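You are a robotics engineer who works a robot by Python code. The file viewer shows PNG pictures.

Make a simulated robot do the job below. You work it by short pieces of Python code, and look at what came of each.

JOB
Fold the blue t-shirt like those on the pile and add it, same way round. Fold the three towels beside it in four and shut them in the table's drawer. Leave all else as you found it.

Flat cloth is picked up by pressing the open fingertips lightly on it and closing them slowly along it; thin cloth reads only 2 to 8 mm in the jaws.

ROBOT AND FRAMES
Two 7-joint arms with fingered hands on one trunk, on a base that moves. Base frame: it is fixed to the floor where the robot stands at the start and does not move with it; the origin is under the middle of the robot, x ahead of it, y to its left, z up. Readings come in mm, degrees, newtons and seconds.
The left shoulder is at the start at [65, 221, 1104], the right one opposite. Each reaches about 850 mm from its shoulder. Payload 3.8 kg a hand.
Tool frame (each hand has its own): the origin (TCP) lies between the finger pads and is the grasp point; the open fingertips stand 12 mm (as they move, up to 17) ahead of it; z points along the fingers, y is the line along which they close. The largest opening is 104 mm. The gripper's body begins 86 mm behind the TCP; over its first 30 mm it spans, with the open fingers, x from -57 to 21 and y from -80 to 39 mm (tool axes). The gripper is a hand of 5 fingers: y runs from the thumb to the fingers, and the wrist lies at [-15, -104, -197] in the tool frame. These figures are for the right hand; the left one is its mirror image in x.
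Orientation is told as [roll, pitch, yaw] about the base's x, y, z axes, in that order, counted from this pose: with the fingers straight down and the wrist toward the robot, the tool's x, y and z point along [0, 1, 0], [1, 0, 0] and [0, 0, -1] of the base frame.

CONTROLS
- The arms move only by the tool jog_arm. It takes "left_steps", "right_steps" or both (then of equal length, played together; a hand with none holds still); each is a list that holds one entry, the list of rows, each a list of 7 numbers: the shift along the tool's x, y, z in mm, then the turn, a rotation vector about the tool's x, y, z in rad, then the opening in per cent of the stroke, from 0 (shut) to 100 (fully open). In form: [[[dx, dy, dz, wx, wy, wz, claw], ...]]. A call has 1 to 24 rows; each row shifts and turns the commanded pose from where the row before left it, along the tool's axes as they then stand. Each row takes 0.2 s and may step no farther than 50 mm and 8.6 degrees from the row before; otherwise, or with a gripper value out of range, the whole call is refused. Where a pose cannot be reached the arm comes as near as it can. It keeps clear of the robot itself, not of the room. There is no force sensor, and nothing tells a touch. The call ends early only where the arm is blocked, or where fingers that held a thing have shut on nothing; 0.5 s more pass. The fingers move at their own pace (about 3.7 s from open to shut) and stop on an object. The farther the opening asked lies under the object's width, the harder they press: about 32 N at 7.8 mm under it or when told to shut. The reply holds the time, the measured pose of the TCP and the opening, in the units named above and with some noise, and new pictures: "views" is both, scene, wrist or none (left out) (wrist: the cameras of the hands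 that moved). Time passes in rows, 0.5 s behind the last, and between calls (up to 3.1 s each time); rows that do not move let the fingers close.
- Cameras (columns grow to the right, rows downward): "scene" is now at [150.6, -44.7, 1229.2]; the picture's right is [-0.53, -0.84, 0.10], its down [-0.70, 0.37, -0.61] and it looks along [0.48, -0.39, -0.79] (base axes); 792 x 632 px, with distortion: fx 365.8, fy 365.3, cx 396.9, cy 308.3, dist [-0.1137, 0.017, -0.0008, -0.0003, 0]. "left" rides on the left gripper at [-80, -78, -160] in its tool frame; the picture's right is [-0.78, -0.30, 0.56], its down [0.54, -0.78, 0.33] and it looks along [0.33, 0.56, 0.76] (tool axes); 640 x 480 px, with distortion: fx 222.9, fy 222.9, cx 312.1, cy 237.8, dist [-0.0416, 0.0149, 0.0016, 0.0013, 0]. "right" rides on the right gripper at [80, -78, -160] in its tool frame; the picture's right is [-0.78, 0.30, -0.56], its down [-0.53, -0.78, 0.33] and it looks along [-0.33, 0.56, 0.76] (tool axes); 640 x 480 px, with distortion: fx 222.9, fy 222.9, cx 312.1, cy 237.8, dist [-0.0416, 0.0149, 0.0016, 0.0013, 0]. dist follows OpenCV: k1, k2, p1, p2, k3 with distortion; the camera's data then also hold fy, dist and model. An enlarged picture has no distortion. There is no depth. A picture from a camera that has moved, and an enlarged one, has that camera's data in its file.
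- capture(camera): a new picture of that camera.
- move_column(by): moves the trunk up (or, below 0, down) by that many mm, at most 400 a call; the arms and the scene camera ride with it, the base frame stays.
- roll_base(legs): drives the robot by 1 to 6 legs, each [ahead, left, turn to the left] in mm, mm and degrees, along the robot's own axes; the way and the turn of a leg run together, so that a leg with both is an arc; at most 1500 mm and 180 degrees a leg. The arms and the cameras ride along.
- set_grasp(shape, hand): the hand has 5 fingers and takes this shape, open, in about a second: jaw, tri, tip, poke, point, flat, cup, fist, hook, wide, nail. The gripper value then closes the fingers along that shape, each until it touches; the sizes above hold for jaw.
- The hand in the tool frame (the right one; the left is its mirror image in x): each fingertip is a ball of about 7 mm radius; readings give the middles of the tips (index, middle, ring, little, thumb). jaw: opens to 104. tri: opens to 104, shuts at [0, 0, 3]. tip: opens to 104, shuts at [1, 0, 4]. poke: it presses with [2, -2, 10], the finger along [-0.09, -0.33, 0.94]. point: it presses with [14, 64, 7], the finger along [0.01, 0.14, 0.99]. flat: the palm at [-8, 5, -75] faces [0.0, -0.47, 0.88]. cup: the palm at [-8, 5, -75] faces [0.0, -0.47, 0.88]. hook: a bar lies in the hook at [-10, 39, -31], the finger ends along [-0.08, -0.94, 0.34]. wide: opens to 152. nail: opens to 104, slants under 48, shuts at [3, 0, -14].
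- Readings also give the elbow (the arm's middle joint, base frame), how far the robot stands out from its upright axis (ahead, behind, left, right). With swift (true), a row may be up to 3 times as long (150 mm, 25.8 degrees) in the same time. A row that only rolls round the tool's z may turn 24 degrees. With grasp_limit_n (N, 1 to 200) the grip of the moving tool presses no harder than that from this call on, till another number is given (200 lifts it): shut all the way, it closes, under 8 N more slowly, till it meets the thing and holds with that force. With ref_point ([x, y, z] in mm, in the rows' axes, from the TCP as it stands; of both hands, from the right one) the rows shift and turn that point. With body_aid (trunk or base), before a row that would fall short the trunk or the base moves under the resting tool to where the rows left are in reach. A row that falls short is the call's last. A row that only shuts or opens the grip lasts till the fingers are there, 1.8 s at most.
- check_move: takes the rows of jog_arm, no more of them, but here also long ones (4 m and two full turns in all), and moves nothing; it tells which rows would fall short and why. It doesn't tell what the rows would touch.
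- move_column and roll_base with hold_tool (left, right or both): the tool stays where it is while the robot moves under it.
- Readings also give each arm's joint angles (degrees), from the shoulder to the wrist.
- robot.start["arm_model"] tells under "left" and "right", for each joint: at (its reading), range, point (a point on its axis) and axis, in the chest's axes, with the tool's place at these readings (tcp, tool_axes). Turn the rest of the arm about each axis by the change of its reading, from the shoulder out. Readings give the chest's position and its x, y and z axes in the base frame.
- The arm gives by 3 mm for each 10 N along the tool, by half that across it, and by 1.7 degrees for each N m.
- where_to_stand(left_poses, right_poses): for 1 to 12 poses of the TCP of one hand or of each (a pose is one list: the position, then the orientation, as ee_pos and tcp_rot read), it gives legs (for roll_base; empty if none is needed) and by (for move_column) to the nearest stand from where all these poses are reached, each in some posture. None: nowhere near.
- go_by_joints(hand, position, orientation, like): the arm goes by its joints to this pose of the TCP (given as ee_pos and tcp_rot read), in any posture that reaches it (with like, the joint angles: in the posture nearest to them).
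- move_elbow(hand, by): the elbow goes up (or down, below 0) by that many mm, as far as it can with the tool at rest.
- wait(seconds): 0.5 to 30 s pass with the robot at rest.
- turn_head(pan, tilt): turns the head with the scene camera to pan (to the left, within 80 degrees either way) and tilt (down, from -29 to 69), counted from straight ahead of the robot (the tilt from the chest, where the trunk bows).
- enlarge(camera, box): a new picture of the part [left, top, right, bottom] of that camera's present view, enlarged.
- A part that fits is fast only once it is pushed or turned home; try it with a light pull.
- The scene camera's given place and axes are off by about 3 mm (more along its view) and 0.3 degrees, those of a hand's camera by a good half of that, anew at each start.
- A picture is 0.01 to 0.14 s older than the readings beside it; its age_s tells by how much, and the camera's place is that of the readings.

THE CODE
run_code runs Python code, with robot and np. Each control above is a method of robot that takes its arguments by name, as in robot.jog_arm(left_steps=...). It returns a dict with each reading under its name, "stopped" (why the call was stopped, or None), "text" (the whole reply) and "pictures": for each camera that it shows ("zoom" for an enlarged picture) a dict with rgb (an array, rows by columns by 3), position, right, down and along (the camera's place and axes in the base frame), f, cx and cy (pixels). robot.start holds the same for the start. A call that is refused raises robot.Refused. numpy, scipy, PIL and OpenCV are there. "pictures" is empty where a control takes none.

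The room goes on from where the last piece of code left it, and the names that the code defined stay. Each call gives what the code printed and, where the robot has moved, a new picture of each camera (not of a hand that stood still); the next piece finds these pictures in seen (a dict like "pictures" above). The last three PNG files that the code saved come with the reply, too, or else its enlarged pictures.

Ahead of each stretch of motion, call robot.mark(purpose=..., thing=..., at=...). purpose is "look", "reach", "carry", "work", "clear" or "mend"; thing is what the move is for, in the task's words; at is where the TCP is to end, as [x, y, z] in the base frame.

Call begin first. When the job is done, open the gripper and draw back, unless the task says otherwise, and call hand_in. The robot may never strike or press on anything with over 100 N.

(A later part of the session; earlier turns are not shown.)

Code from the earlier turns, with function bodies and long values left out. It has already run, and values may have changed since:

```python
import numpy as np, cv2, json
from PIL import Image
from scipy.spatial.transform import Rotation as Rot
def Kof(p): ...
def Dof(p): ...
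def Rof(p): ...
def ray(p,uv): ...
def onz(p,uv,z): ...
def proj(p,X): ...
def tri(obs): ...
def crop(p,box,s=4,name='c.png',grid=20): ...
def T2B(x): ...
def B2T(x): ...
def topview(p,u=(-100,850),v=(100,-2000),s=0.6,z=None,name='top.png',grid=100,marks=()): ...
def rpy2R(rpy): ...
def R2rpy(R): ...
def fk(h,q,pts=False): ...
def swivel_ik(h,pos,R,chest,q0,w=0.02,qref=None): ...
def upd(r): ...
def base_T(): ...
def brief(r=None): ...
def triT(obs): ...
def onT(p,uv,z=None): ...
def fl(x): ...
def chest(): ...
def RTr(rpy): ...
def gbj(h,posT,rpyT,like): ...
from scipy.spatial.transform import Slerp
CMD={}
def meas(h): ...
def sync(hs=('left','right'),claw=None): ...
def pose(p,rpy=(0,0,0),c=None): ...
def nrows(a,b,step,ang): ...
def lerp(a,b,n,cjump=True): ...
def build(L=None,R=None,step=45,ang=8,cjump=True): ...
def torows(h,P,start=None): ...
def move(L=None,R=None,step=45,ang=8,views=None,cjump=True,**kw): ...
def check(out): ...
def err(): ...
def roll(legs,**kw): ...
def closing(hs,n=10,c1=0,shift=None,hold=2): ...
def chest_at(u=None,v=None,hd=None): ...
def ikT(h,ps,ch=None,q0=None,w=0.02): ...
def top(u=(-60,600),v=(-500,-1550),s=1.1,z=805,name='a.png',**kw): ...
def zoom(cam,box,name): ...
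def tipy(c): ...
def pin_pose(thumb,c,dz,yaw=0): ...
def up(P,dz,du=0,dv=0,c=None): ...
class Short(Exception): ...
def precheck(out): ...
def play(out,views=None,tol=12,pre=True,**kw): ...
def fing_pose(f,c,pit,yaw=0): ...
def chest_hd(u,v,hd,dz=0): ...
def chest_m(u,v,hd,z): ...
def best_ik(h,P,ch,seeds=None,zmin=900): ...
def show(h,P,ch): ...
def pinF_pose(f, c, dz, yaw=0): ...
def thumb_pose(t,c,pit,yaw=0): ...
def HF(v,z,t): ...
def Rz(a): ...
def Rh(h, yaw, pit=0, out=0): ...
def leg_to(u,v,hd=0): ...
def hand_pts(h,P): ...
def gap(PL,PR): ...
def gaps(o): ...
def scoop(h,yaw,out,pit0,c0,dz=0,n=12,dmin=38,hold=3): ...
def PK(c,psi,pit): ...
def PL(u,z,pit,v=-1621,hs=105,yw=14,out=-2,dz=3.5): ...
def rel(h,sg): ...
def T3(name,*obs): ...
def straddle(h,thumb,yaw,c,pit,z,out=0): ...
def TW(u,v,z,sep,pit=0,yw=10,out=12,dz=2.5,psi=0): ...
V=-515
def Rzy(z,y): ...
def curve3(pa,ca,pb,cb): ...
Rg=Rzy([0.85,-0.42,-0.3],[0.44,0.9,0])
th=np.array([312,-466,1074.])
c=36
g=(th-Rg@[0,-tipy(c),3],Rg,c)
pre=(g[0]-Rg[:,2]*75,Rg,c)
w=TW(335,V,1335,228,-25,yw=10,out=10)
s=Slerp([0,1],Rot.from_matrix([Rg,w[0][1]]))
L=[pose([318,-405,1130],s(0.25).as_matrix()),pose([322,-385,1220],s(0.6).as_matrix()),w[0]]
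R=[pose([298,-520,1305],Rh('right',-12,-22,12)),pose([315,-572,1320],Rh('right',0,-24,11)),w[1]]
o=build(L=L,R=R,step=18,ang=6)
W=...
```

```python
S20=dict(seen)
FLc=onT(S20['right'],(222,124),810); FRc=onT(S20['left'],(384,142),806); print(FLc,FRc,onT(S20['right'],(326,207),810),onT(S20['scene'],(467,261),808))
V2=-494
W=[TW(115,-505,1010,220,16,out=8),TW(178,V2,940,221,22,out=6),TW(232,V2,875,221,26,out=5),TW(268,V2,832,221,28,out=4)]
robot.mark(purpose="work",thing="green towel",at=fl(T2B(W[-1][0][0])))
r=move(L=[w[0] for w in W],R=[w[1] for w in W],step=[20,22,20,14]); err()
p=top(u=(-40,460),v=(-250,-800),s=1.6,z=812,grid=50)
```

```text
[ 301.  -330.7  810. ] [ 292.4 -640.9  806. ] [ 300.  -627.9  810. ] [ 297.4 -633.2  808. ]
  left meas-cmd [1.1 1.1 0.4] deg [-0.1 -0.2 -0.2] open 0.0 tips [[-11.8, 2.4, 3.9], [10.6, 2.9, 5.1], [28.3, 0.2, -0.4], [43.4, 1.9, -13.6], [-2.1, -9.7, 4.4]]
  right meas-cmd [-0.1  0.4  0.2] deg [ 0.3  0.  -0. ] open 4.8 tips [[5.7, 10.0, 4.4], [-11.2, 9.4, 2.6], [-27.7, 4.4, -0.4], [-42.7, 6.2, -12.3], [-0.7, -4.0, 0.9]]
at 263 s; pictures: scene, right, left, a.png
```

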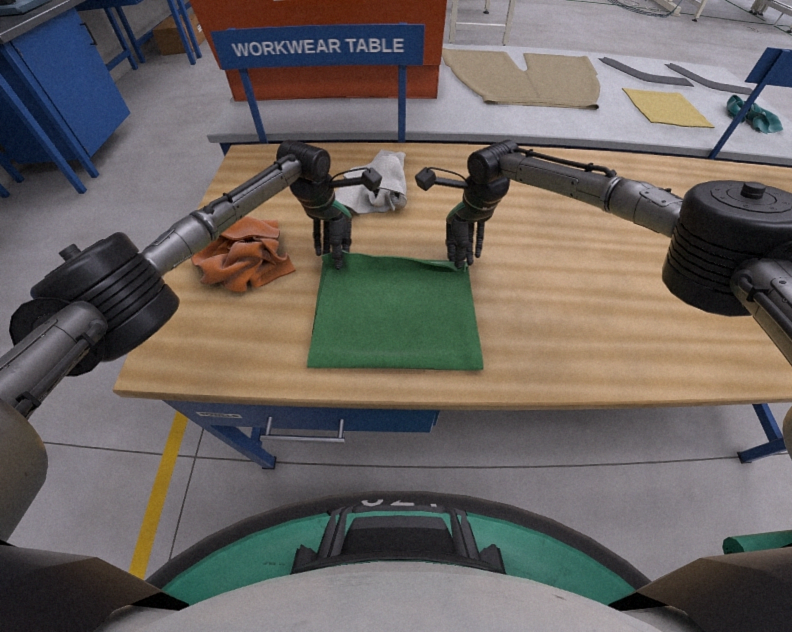

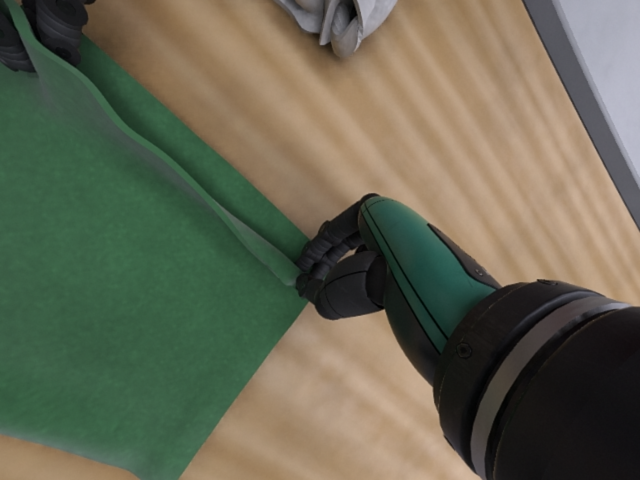

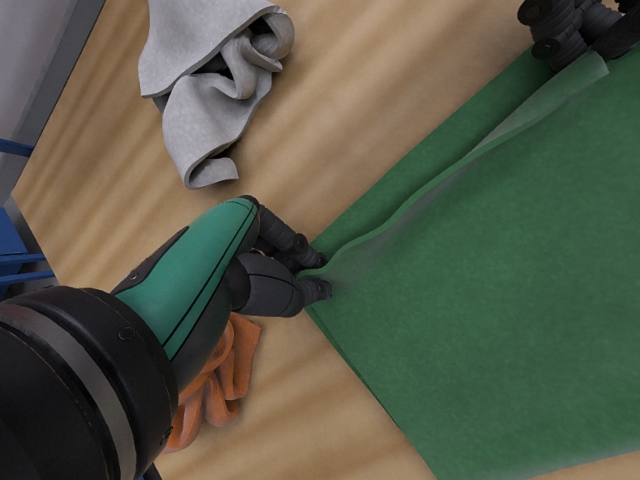

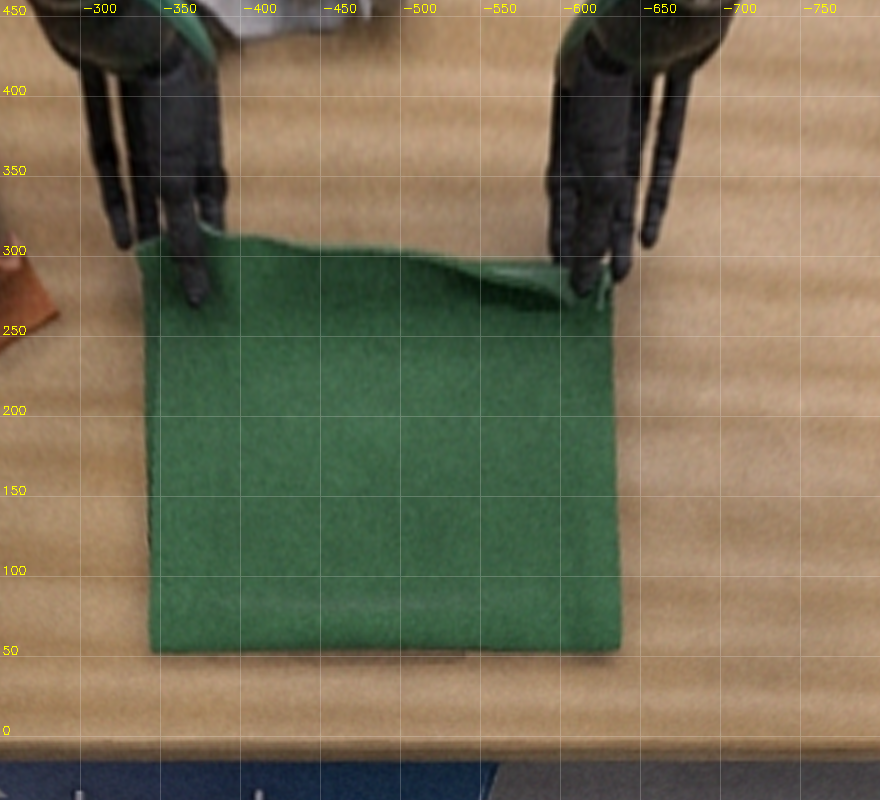

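```python
def relfwd(h,sg,zs,yw=10,d=(0,14,48),up_=55):
    P=CMD[h]; t=P[0]+P[1]@[0,-6,2]; out=[]
    for c,du,z,pit in ((22,d[0],t[2]-2,10),(30,d[1],zs,-6),(32,d[2],zs,-10),(40,d[2]+4,zs+up_,-6)):
        R=Rh(h,-sg*yw,pit,3); out.append((np.array([t[0]+du,t[1],z])-R@[0,-tipy(c),3],R,c))
    return out
robot.mark(purpose="clear",thing="green towel",at=fl(T2B([340,-383,885])))
o=build(L=relfwd('left',1,822),R=relfwd('right',-1,827),step=[5,8,11,20],ang=5,cjump=False); print(len(o['left']))
r=play(o); err()
p=top(u=(-40,460),v=(-250,-800),s=1.6,z=812,grid=50)
```

```text
15
  left meas-cmd [ 0.2  0.9 -0. ] deg [-0.1 -0.2 -0.1] open 42.2 tips [[-5.4, 28.3, 3.6], [11.7, 28.7, 4.3], [26.8, 28.4, -0.6], [42.7, 30.1, -11.8], [-0.4, -29.6, 3.3]]
  right meas-cmd [ 0.   0.2 -0.1] deg [-0.1 -0.1 -0. ] open 40.8 tips [[5.5, 28.4, 3.2], [-11.3, 28.5, 3.5], [-27.1, 29.6, -0.1], [-41.7, 30.0, -12.2], [0.6, -27.2, 3.1]]
at 267 s; pictures: scene, right, left, a.png
```

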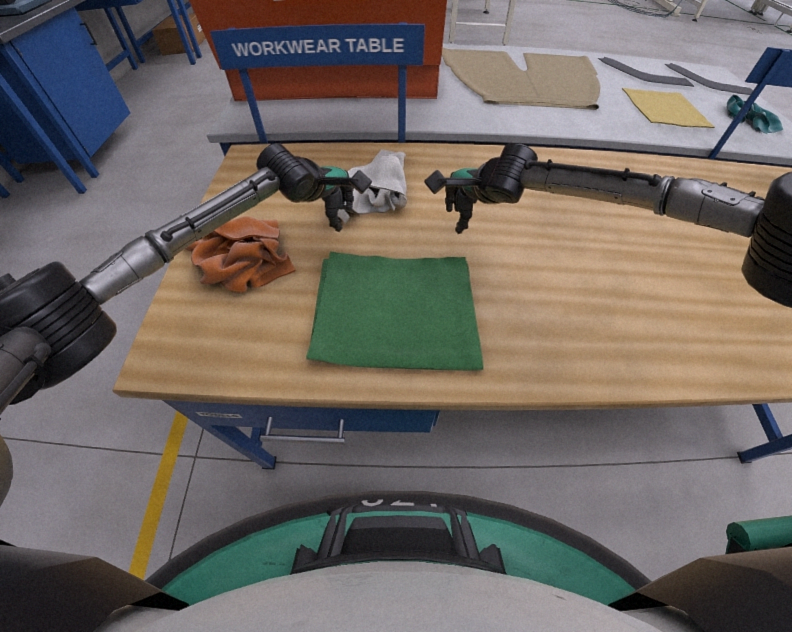

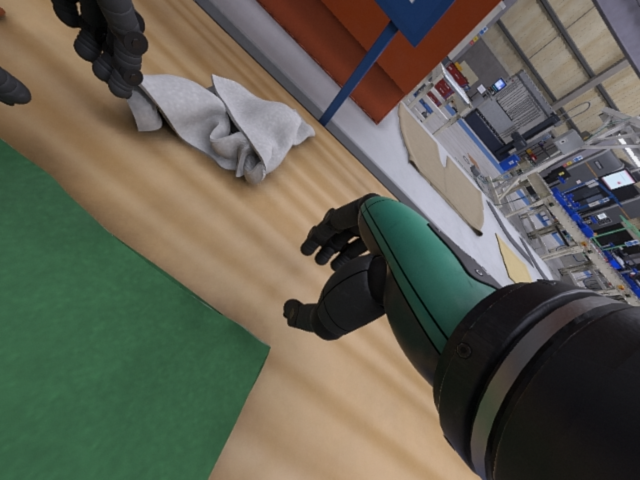

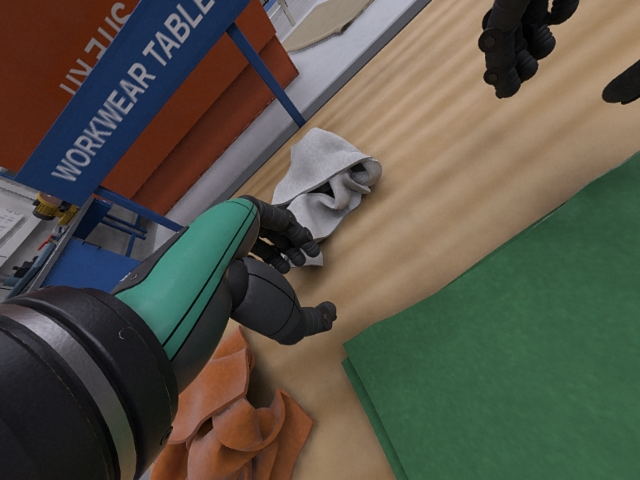

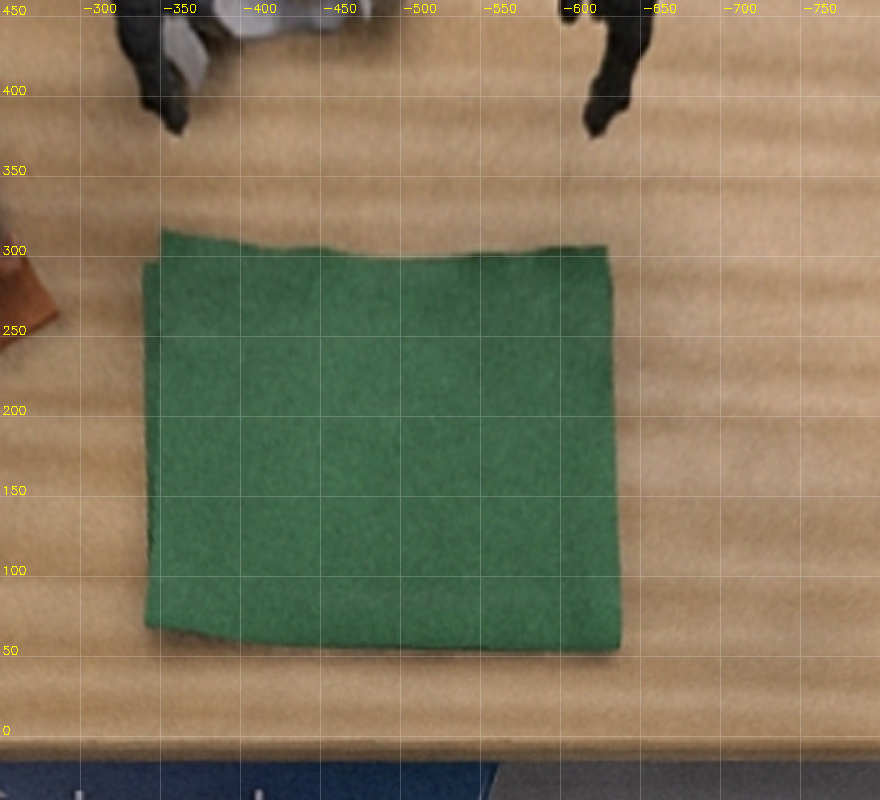

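```python
robot.mark(purpose="reach",thing="green towel",at=fl(T2B([268,-366,815])))
r=roll([leg_to(-258,-565,0)]); brief()
gL=pose([266,-366,813],Rh('left',-90,-6.5),48); gR=pose([92,-368,818.5],Rh('right',90,6),48)
mL=pose([340,-385,905],Rh('left',-50,-5),48); mR=pose([230,-560,905],Rh('right',55,0),48)
o=build(L=[mL,up(gL,45)],R=[mR,up(gR,45)],step=32); print(len(o['left']),gaps(o))
r=play(o); err()
```

```text
t 268.9 stopped None base(T) [-254.2 -566.1    0.1] chest z 1242.5
  left T [ 394.4 -456.   883.9] rpyT [ -3.1  -6.2 -11. ] open 42.2 q [ 60.  28. -66.  71.  39. -48.  37.] elb [   3. -227. 1102.]
  right T [ 390.3 -670.3  888.7] rpyT [ 3.1 -6.   9.1] open 40.8 q [  84.   31. -105.   74.   51.  -36.   60.] elb [  33. -909. 1191.]
15 [61, 78, 96, 116, 134, 130, 128, 112, 97, 86, 79, 75, 76, 67, 61]
  left meas-cmd [-0.1 -0.9 -0.2] deg [ 0.1  0.1 -0.1] open 49.0 tips [[-5.9, 32.3, 4.7], [10.4, 31.4, 4.1], [27.0, 31.9, 0.4], [42.8, 34.0, -12.1], [0.4, -33.0, 3.1]]
  right meas-cmd [ 0.3 -1.   0. ] deg [-0.3  0.1  0.1] open 47.9 tips [[5.6, 32.2, 3.6], [-11.1, 31.6, 4.6], [-27.1, 32.8, 0.0], [-41.8, 33.9, -12.1], [-0.4, -32.1, 2.7]]
at 272 s; pictures: scene, right, left
```

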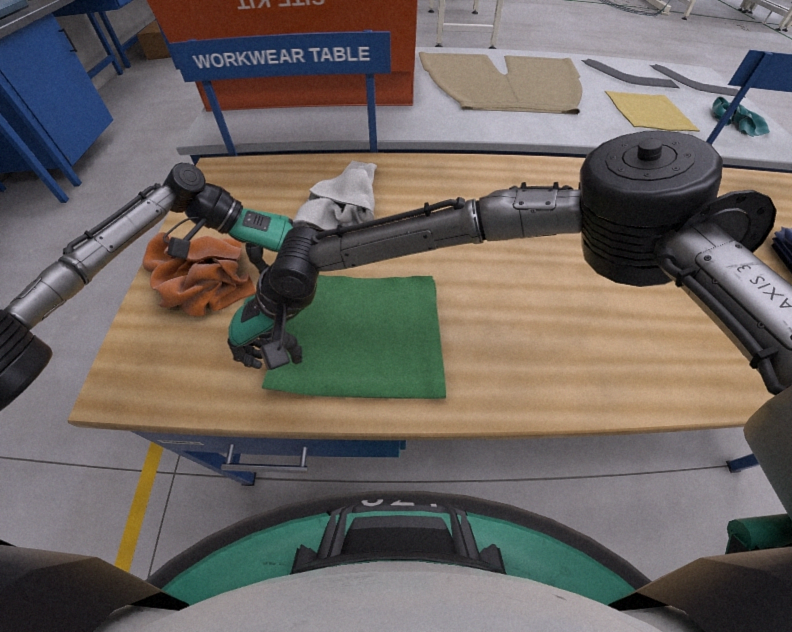

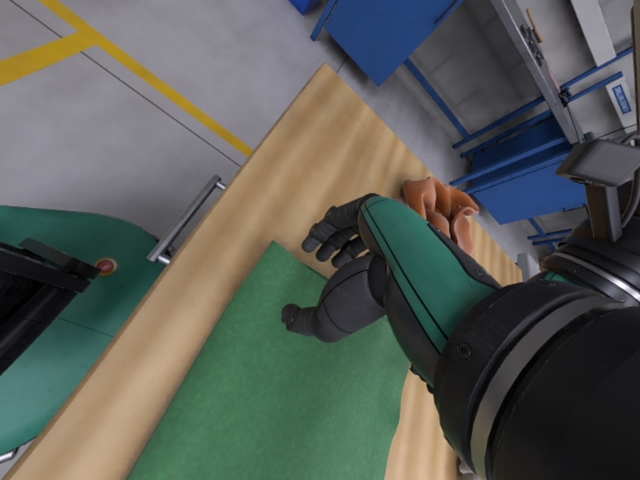

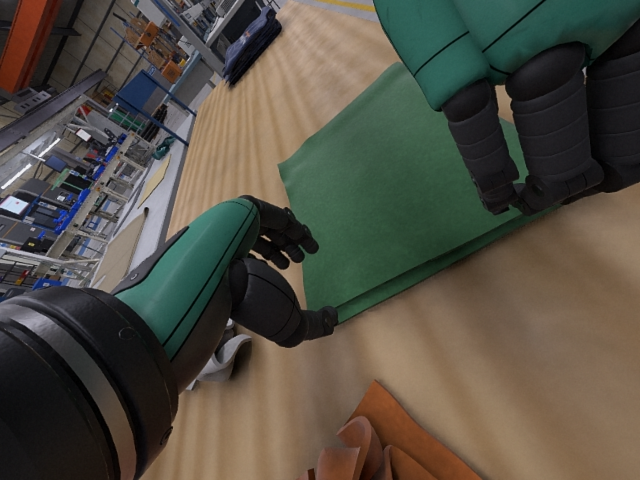

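```python
S21=dict(seen)
print([onT(S21['left'],uv,z) for uv,z in (((342,322),806),((420,281),806),((335,307),810),((420,264),810))],[onT(S21['right'],uv,816) for uv in ((274,241),(325,277))])
r=move(L=[up(gL,16),gL],R=[up(gR,16),gR],step=[15,6]); err()
```

```text
[array([ 279.5, -342.5,  806. ]), array([ 197. , -343.8,  806. ]), array([ 279.9, -357.7,  810. ]), array([ 189.2, -355.5,  810. ])] [array([  61.4, -334.7,  816. ]), array([ 134.8, -338.4,  816. ])]
  left meas-cmd [ 0.1 -0.4  2.7] deg [-0.1 -0.  -0. ] open 49.0 tips [[-5.9, 32.3, 4.7], [10.4, 31.4, 4.1], [27.0, 31.9, 0.4], [42.8, 34.0, -12.1], [0.1, -32.5, 2.1]]
  right meas-cmd [0.1 0.7 3.1] deg [ 0.2 -0.  -0. ] open 48.6 tips [[5.5, 31.2, 4.2], [-11.4, 30.4, 3.0], [-27.1, 32.8, 0.0], [-41.8, 33.9, -12.1], [-0.2, -33.3, 3.1]]
at 274 s; pictures: scene, right, left
```

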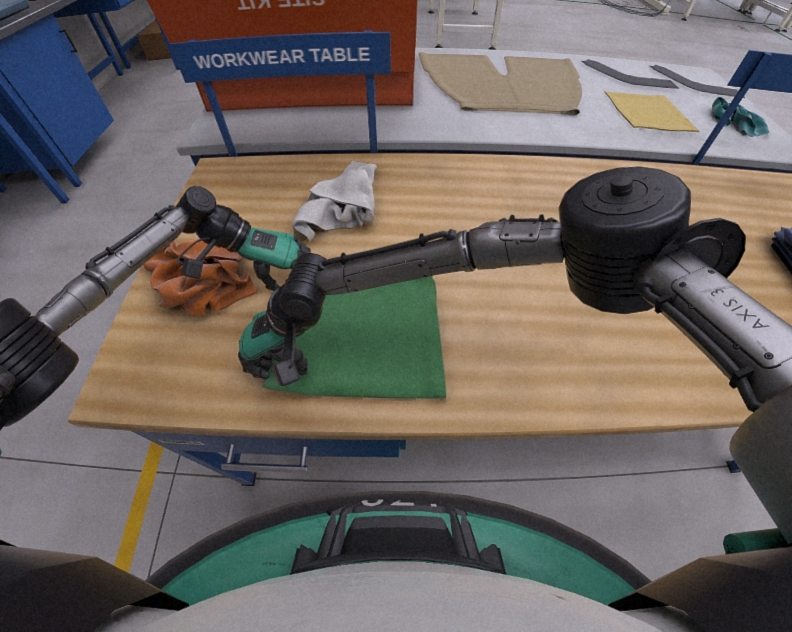

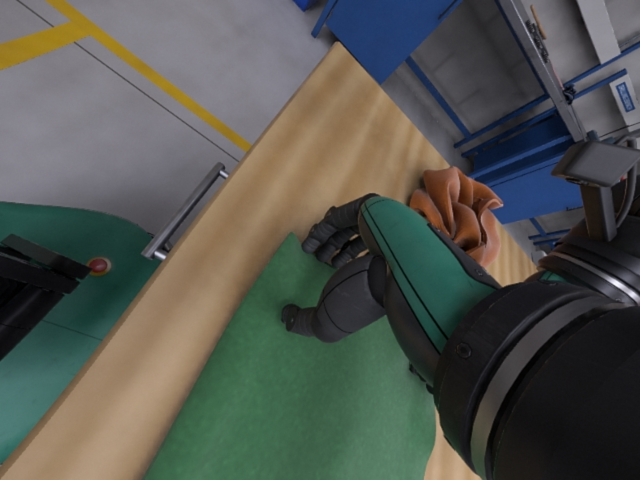

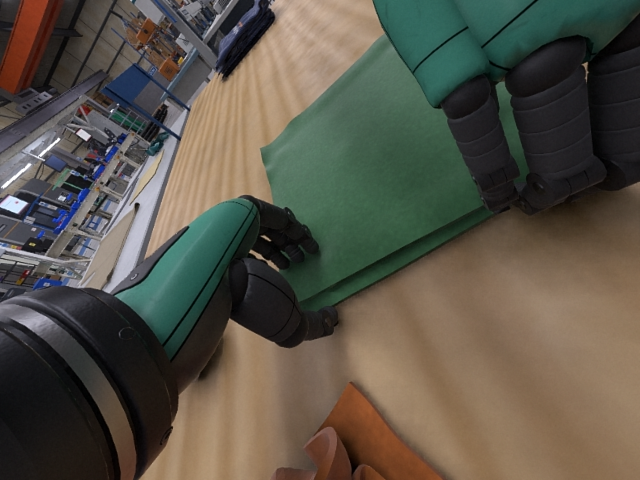

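```python
robot.mark(purpose="work",thing="green towel",at=fl(T2B([266,-470,895])))
o=closing(('left','right'),n=10,hold=3,shift={'left':[0,-18,1],'right':[0,-18,1.5]})
r=play(o,grasp_limit_n=15); err()
def F2(v,z,t,uL=266,uR=92,sg=1): return pose([uL,v+1,z-2.5],Rh('left',-90,t)),pose([uR,v-1,z+2.5],Rh('right',90,-t))
W=[F2(-390,840,-3),F2(-420,878,4),F2(-470,897,12)]
r=move(L=[w[0] for w in W],R=[w[1] for w in W],step=[10,16,18]); err()
```

```text
left meas-cmd [0.4 0.3 2.1] deg [-0.2 -0.  -0. ] open 11.6 tips [[-5.8, 13.3, 3.5], [11.9, 12.1, 2.4], [27.2, 8.3, -0.4], [42.8, 11.0, -11.4], [-1.2, -5.5, 0.5]]
  right meas-cmd [-0.7  0.1  1.6] deg [-0.2 -0.  -0. ] open 9.9 tips [[6.2, 10.2, 4.1], [-11.6, 11.0, 3.0], [-27.9, 7.4, 1.0], [-42.5, 8.8, -12.7], [1.5, -3.4, -0.2]]
  left meas-cmd [ 0.3 -1.2  0.2] deg [-0.1 -0.2 -0. ] open 8.2 tips [[-5.6, 12.0, 4.0], [11.5, 9.9, 2.5], [27.4, 6.4, -0.4], [42.2, 8.3, -12.3], [-2.1, -5.5, 1.4]]
  right meas-cmd [ 0.5 -0.4  0.5] deg [-0.1  0.2  0. ] open 9.2 tips [[4.7, 11.1, 4.8], [-11.6, 11.0, 3.0], [-28.4, 6.2, 1.2], [-43.1, 7.9, -12.4], [1.5, -3.4, -0.2]]
at 280 s; pictures: scene, right, left
```

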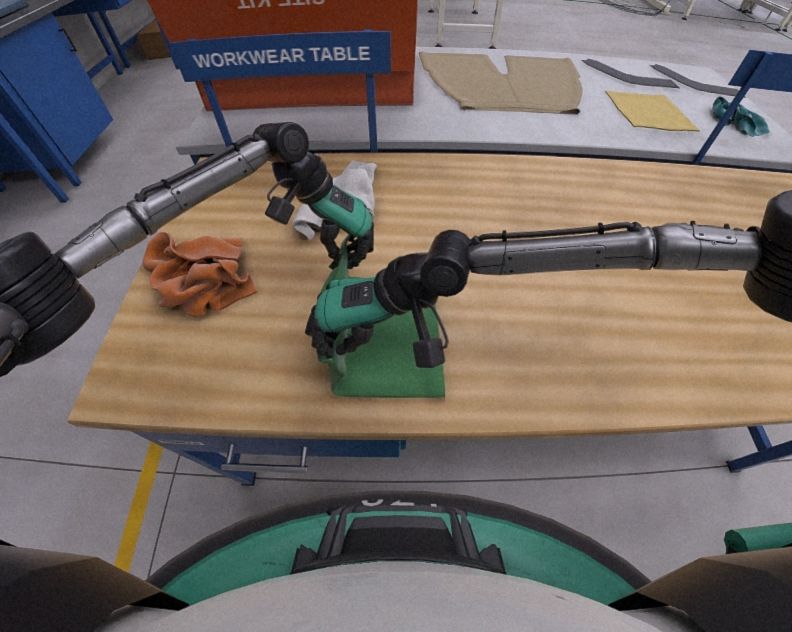

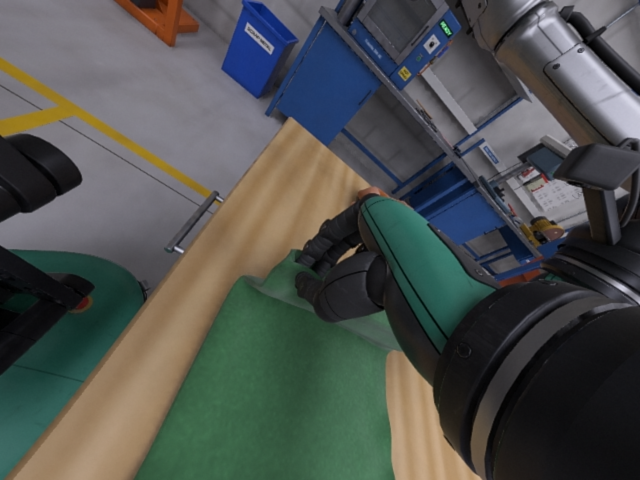

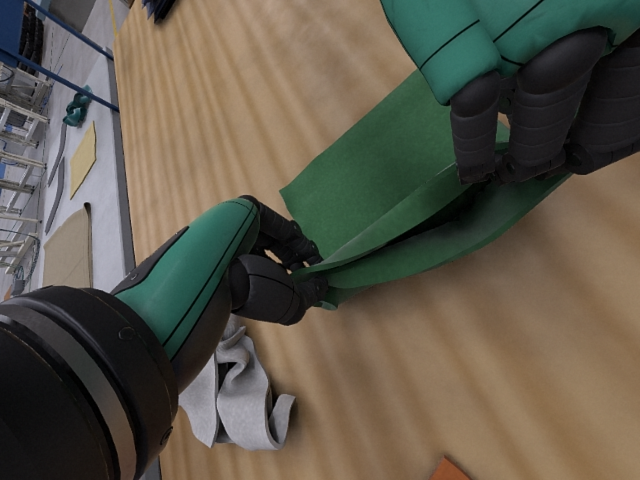

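```python
W=[F2(-520,884,20),F2(-558,860,26),F2(-580,838,28)]
robot.mark(purpose="work",thing="green towel",at=fl(T2B(W[-1][0][0])))
r=move(L=[w[0] for w in W],R=[w[1] for w in W],step=[18,16,12]); err()
p=top(u=(-40,460),v=(-250,-800),s=1.6,z=818,grid=50)
```

```text
left meas-cmd [ 0.8 -1.3 -0.5] deg [-0.3 -0.3  0.1] open 5.1 tips [[-5.6, 12.0, 4.0], [10.6, 9.8, 3.9], [27.5, 5.1, -0.8], [41.5, 5.4, -12.5], [-1.9, -6.6, 1.6]]
  right meas-cmd [1.  0.5 0.6] deg [-0.2  0.1  0. ] open 9.2 tips [[5.4, 12.3, 3.8], [-11.6, 11.0, 3.0], [-28.4, 6.8, 0.7], [-43.1, 7.9, -12.4], [1.5, -3.4, -0.2]]
at 283 s; pictures: scene, right, left, a.png
```

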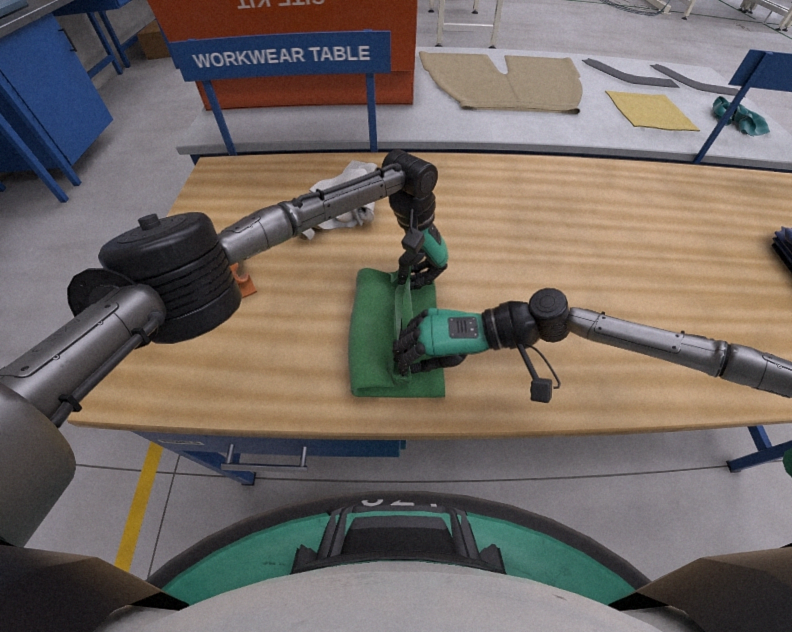

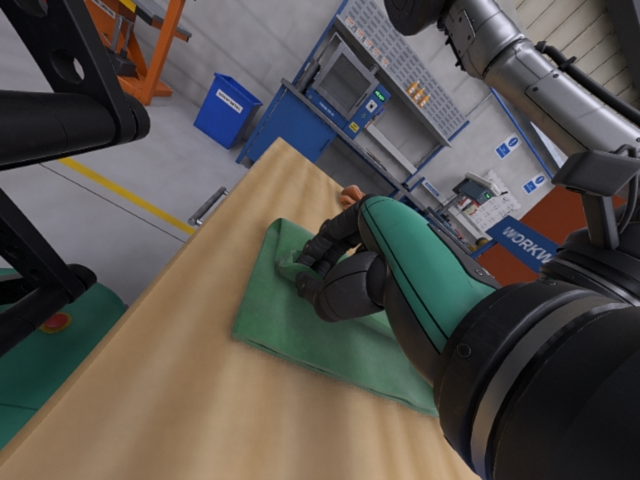

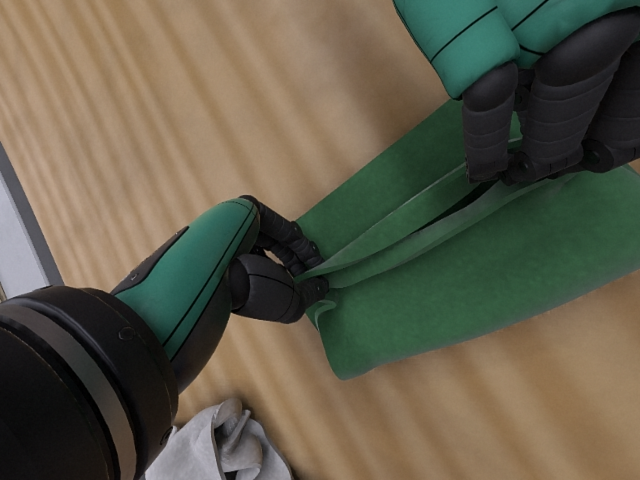

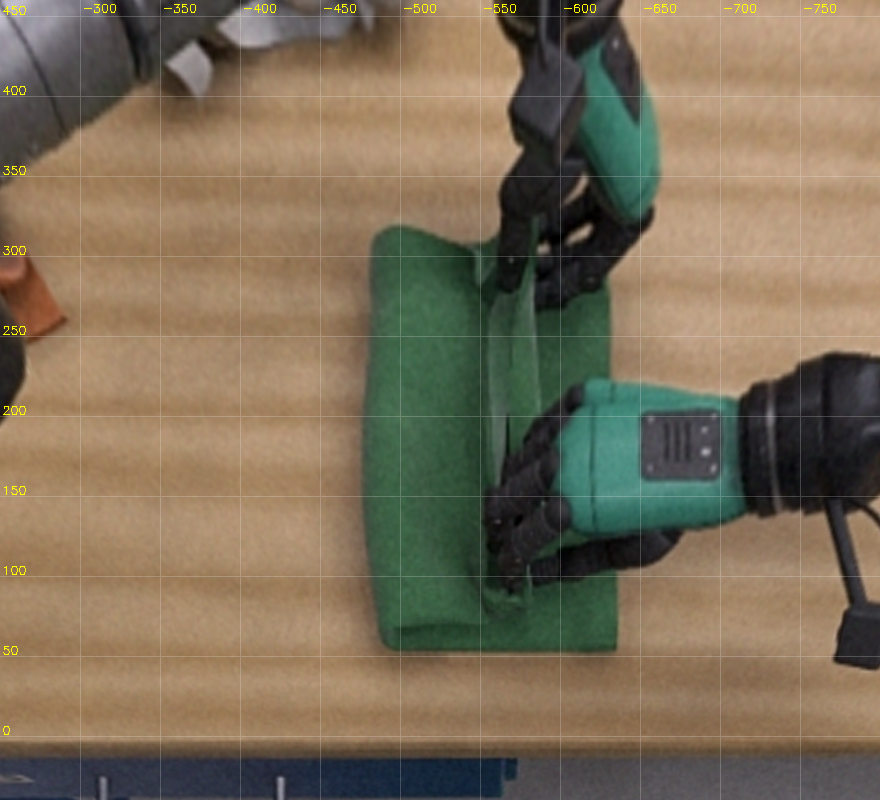

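```python
robot.mark(purpose="clear",thing="green towel",at=fl(T2B([266,-670,900])))
L=[thumb_pose([265,-574,839],26,10,-90),thumb_pose([264,-582,833],36,-6,-90),thumb_pose([264,-638,831],36,-10,-90),thumb_pose([266,-645,900],45,-4,-85)]
R=[fing_pose([91,-570,845],26,-10,90),fing_pose([90,-580,838],36,6,90),fing_pose([89,-640,836],36,10,90),fing_pose([88,-665,905],45,4,85)]
o=build(L=L,R=R,step=[5,8,12,22],ang=5,cjump=False); print(len(o['left']))
r=play(o); err()
p=top(u=(-40,460),v=(-250,-800),s=1.6,z=820,grid=50)
```

```text
17
  left meas-cmd [ 0.3 -0.7 -0.8] deg [-0.  -0.   0.1] open 46.6 tips [[-5.7, 29.8, 4.7], [10.9, 31.3, 4.5], [28.0, 31.4, 0.5], [42.7, 33.1, -11.3], [-0.3, -31.9, 2.5]]
  right meas-cmd [0.8 0.2 0.8] deg [-0.  0. -0.] open 46.2 tips [[5.8, 29.4, 4.1], [-11.2, 30.9, 4.2], [-28.8, 31.1, 0.1], [-42.5, 33.2, -11.4], [-0.6, -30.8, 3.2]]
at 287 s; pictures: scene, right, left, a.png
```

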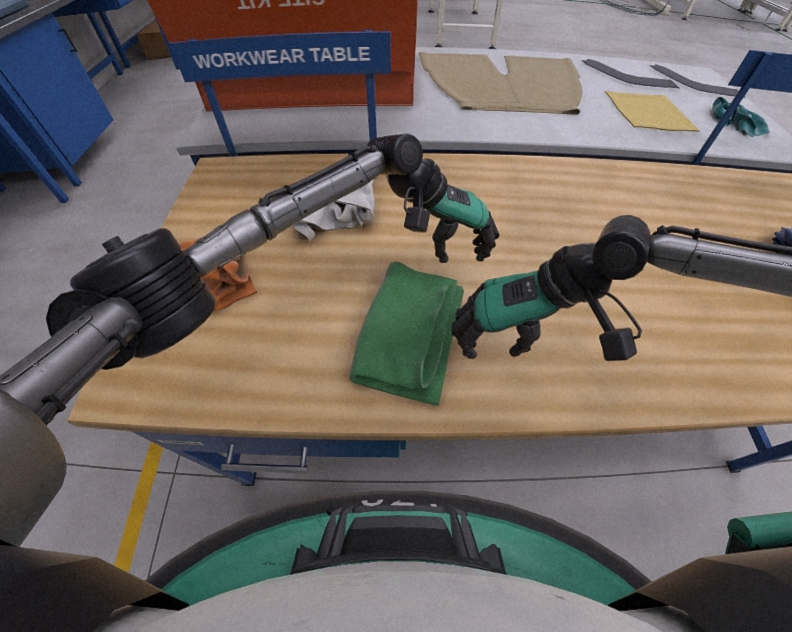

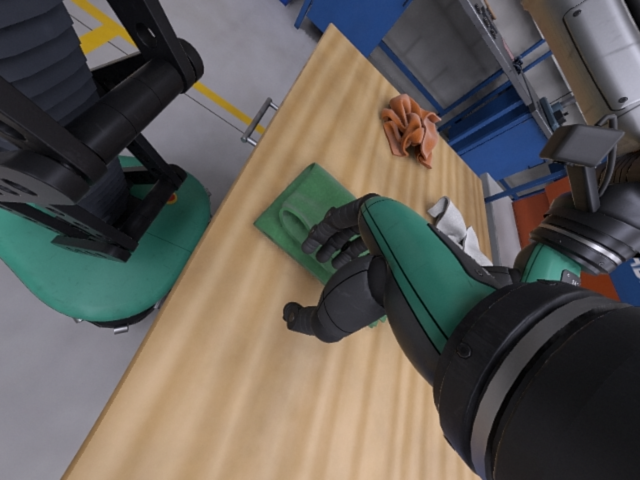

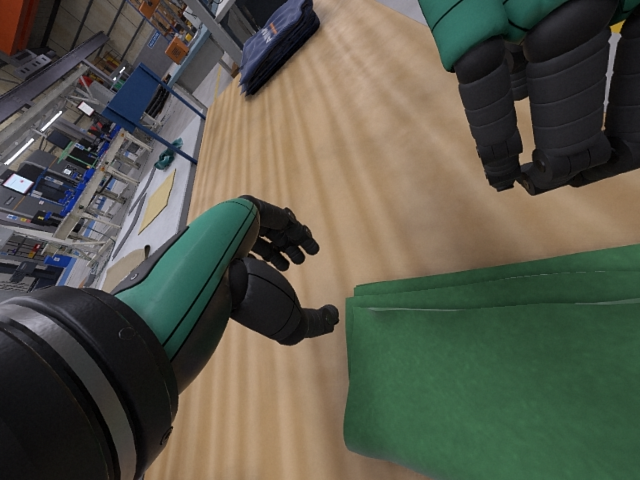

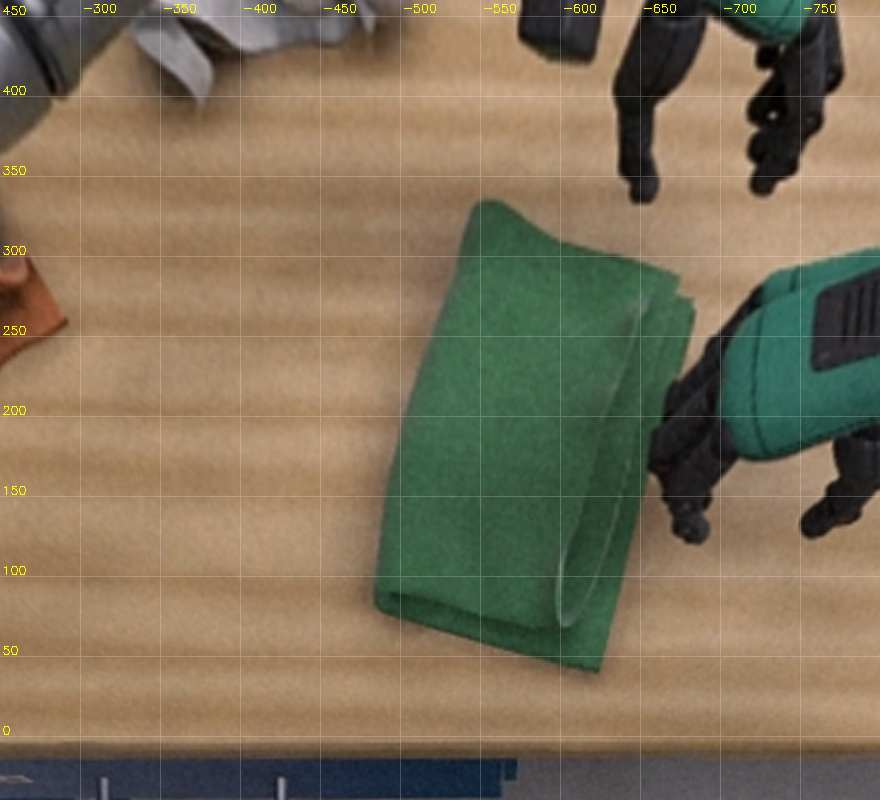

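```python
S22=dict(seen)
Gs=zoom('scene',[320,250,500,415],'z1.png'); Gr=zoom('right',[230,150,380,290],'z2.png'); Gl=zoom('left',[330,235,640,480],'z3.png')
```

```text
at 287 s; pictures: z1.png, z2.png, z3.png
```

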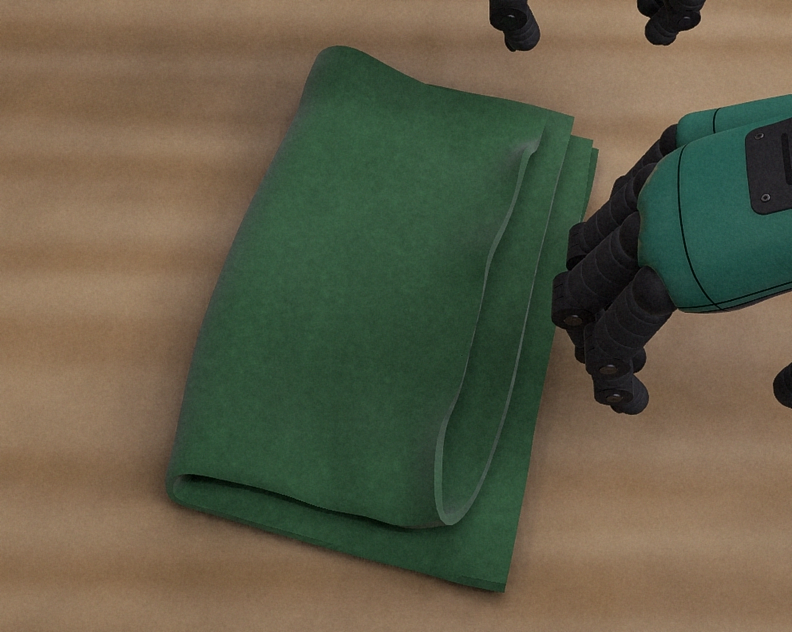

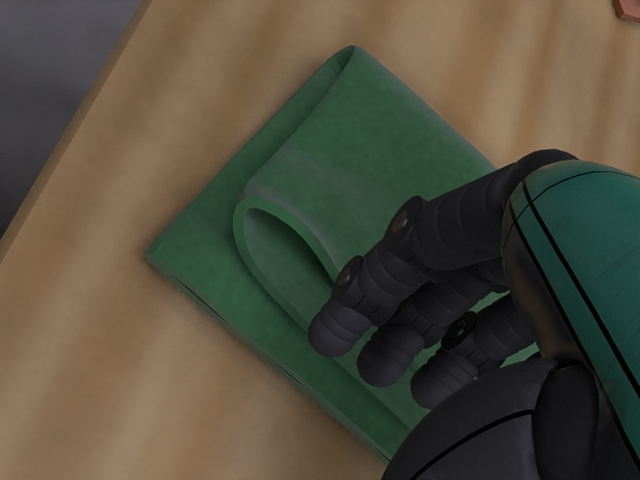

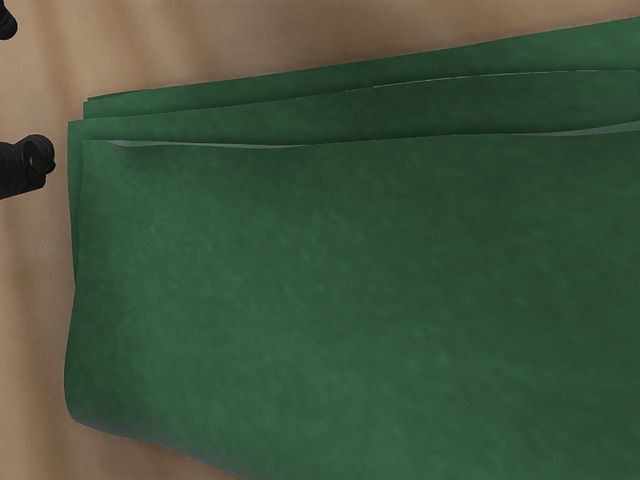

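```python
robot.mark(purpose="reach",thing="orange towel",at=fl(T2B([230,-420,960])))
dv=290
o=build(L=[pose([230,-225,990],Rh('left',-30,15,5),45)],R=[pose([225,-715,975],Rh('right',50,10,5),45)],step=40); print(gaps(o))
r=play(o)
r=roll([leg_to(-258,-566+dv,0)]); brief()
```

```text
[88, 91, 103, 123, 150, 181, 216, 253, 291, 331, 360, 385]
t 293.1 stopped None base(T) [-254.9 -263.7   -0.3] chest z 1243.0
  left T [228.   70.4 989.2] rpyT [ -5.   15.1 -30. ] open 46.6 q [ 64.  70. -60.  95.  87. -72.  -6.] elb [-113.  221. 1193.]
  right T [ 221.7 -419.1  975.5] rpyT [ 5.  10.  49.5] open 46.2 q [  94.   55. -100.  102.   95.  -54.   -3.] elb [ -43. -708. 1240.]
at 293 s; pictures: scene, right, left
```

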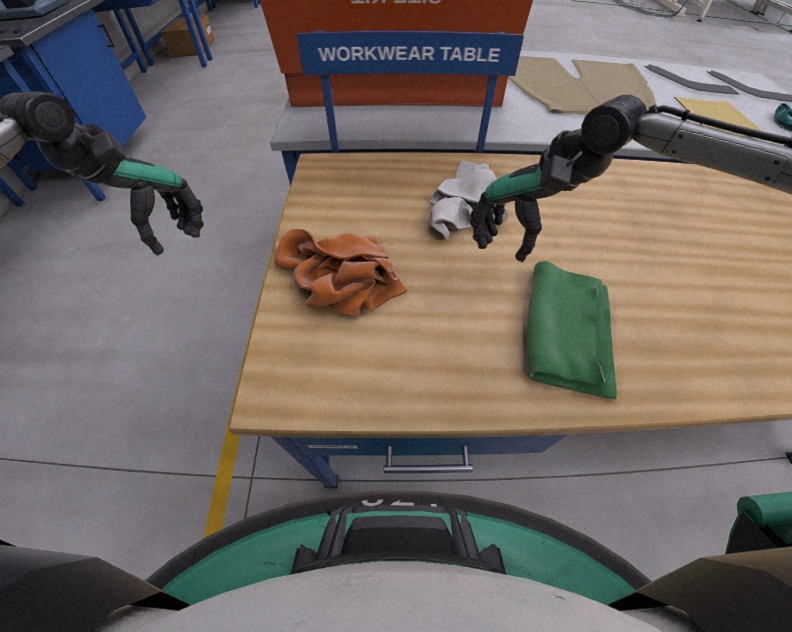

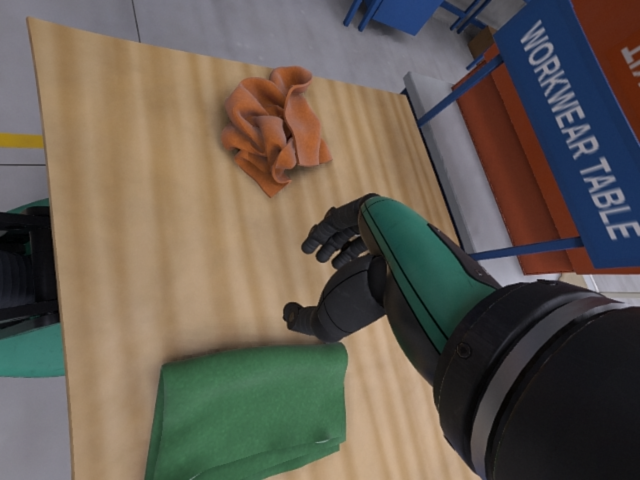

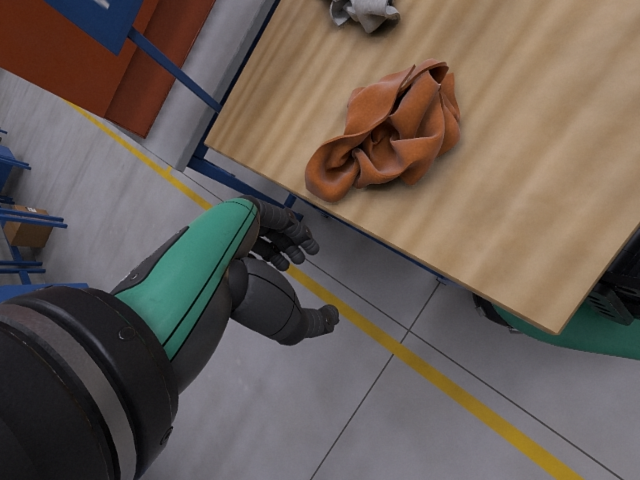

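```python
S23=dict(seen)
Os=zoom('scene',[268,215,413,330],'z1.png'); Ol=zoom('left',[285,50,485,205],'z2.png'); Or_=zoom('right',[190,58,380,203],'z3.png')
```

```text
at 293 s; pictures: z1.png, z2.png, z3.png
```

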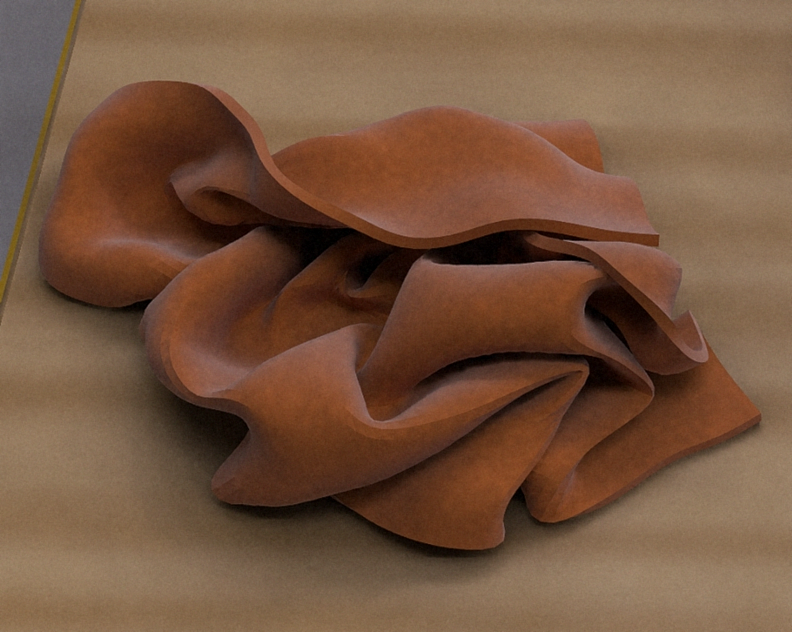

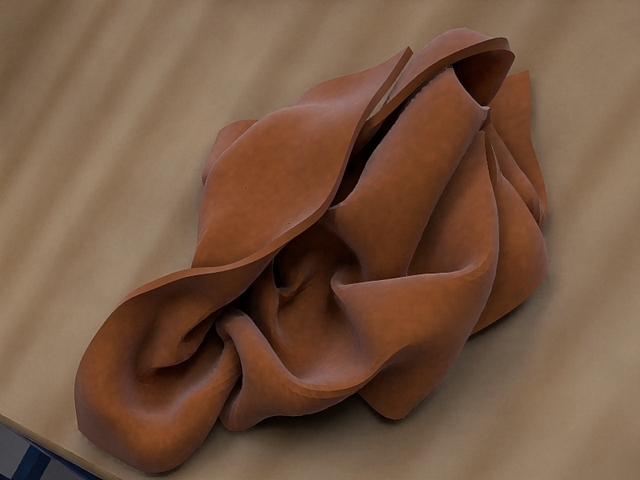

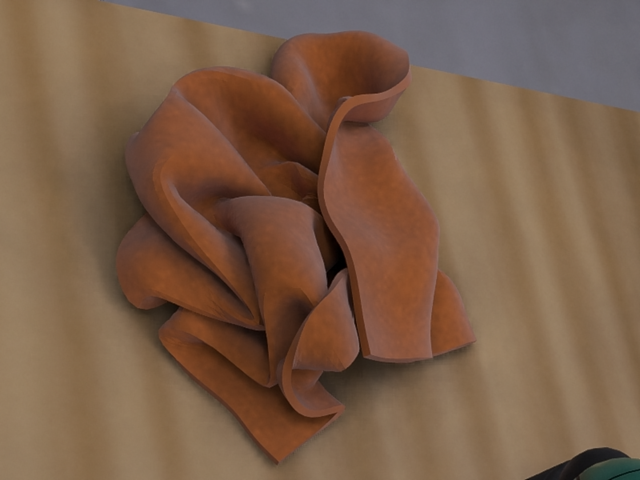

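```python
P_=T3('P',(Os,(760,419)),(Ol,(529,71)),(Or_,(279,462)))
Q_=T3('Q',(Os,(657,238)),(Ol,(410,49)),(Or_,(365,357)))
T3('Qb',(Os,(628,178)),(Or_,(432,358))); T3('far',(Os,(590,122)),(Or_,(475,342)))
T3('e2a',(Os,(693,313)),(Or_,(343,408))); T3('e2b',(Os,(528,238)),(Or_,(346,272)))
T3('loop corner',(Os,(42,268)),(Ol,(78,430)))
Ea=curve3(Os,[(590,232),(510,226),(420,243),(350,218),(285,185),(255,130),(210,87),(130,84),(70,140)],Ol,[(410,49),(385,85),(355,130),(330,205),(280,240),(230,267),(180,275),(130,295),(90,340),(75,385),(78,430)])
print(np.linalg.norm(np.diff(np.vstack([Q_,Ea]),axis=0),axis=1).cumsum())
```

```text
P [ 263.8 -282.3  817.6] [3.6 1.9 2.4]
Q [ 307.5 -246.3  860.8] [1.9 2.1 1.4]
Qb [ 359.1 -234.7  838.4] [2.3 2.3]
far [ 399.  -218.9  828.9] [2.7 2.7]
e2a [ 301.5 -258.6  828.7] [2.4 2.4]
e2b [ 304.  -202.3  865.2] [2.1 2.1]
loop corner [380.5 -10.  795.6] [24.2 24.2]
(590, 232) [370.7 106.4] [ 316.8 -223.4  851.4] [0.1 0.1]
(510, 226) [177.7 275.9] [ 455.7 -175.7  706.2] [0.1 0.1]
(420, 243) [326.8 207.3] [ 306.7 -164.8  857.2] [0.2 0.2]
(350, 218) [ 75.5 393. ] [555.1 -77.4 604.9] [0.9 0.9]
(285, 185) [ 75.2 388.3] [500.2 -64.7 687.3] [0.2 0.2]
(255, 130) [ 85.7 353. ] [447.8 -73.4 773.8] [0.1 0.1]
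(210, 87) [114.8 312.1] [387.3 -79.6 854.6] [0.1 0.1]
(130, 84) [342.  169.1] [ 254.8 -101.5  979.1] [0.1 0.1]
(70, 140) [ 77.7 425.4] [391.1 -18.5 823.8] [0.2 0.2]
[  26.5  233.   445.5  810.3  910.2 1011.7 1112.8 1296.  1518.7]
at 293 s; pictures: none, as the robot has not moved
```

```python
for uv in ((760,419),(660,465),(550,520),(712,350)): print(onT(Os,uv,812))
for uv in ((279,462),(225,402),(163,335),(343,408)): print(onT(Or_,uv,815))
T3('ridge',(Os,(652,395)),(Or_,(275,385))); T3('loop',(Os,(690,358)),(Or_,(290,402)))
a=topview(Os,u=(170,370),v=(-130,-330),s=3.5,z=812,name=None,grid=25); b=topview(Or_,u=(170,370),v=(-130,-330),s=3.5,z=815,name=None,grid=25)
Image.fromarray(np.hstack([a,b])).save('a.png')
```

```text
[ 263.8 -283.6  812. ]
[ 243.6 -248.3  812. ]
[ 220.3 -210.9  812. ]
[ 295.4 -266.7  812. ]
[ 266.4 -279.1  815. ]
[ 245.3 -244.2  815. ]
[ 221.5 -206.2  815. ]
[ 310.8 -250.1  815. ]
ridge [ 267.1 -243.7  826.1] [3.3 3.3]
loop [ 269.5 -258.4  840.2] [0.8 0.8]
at 293 s; pictures: a.png
```

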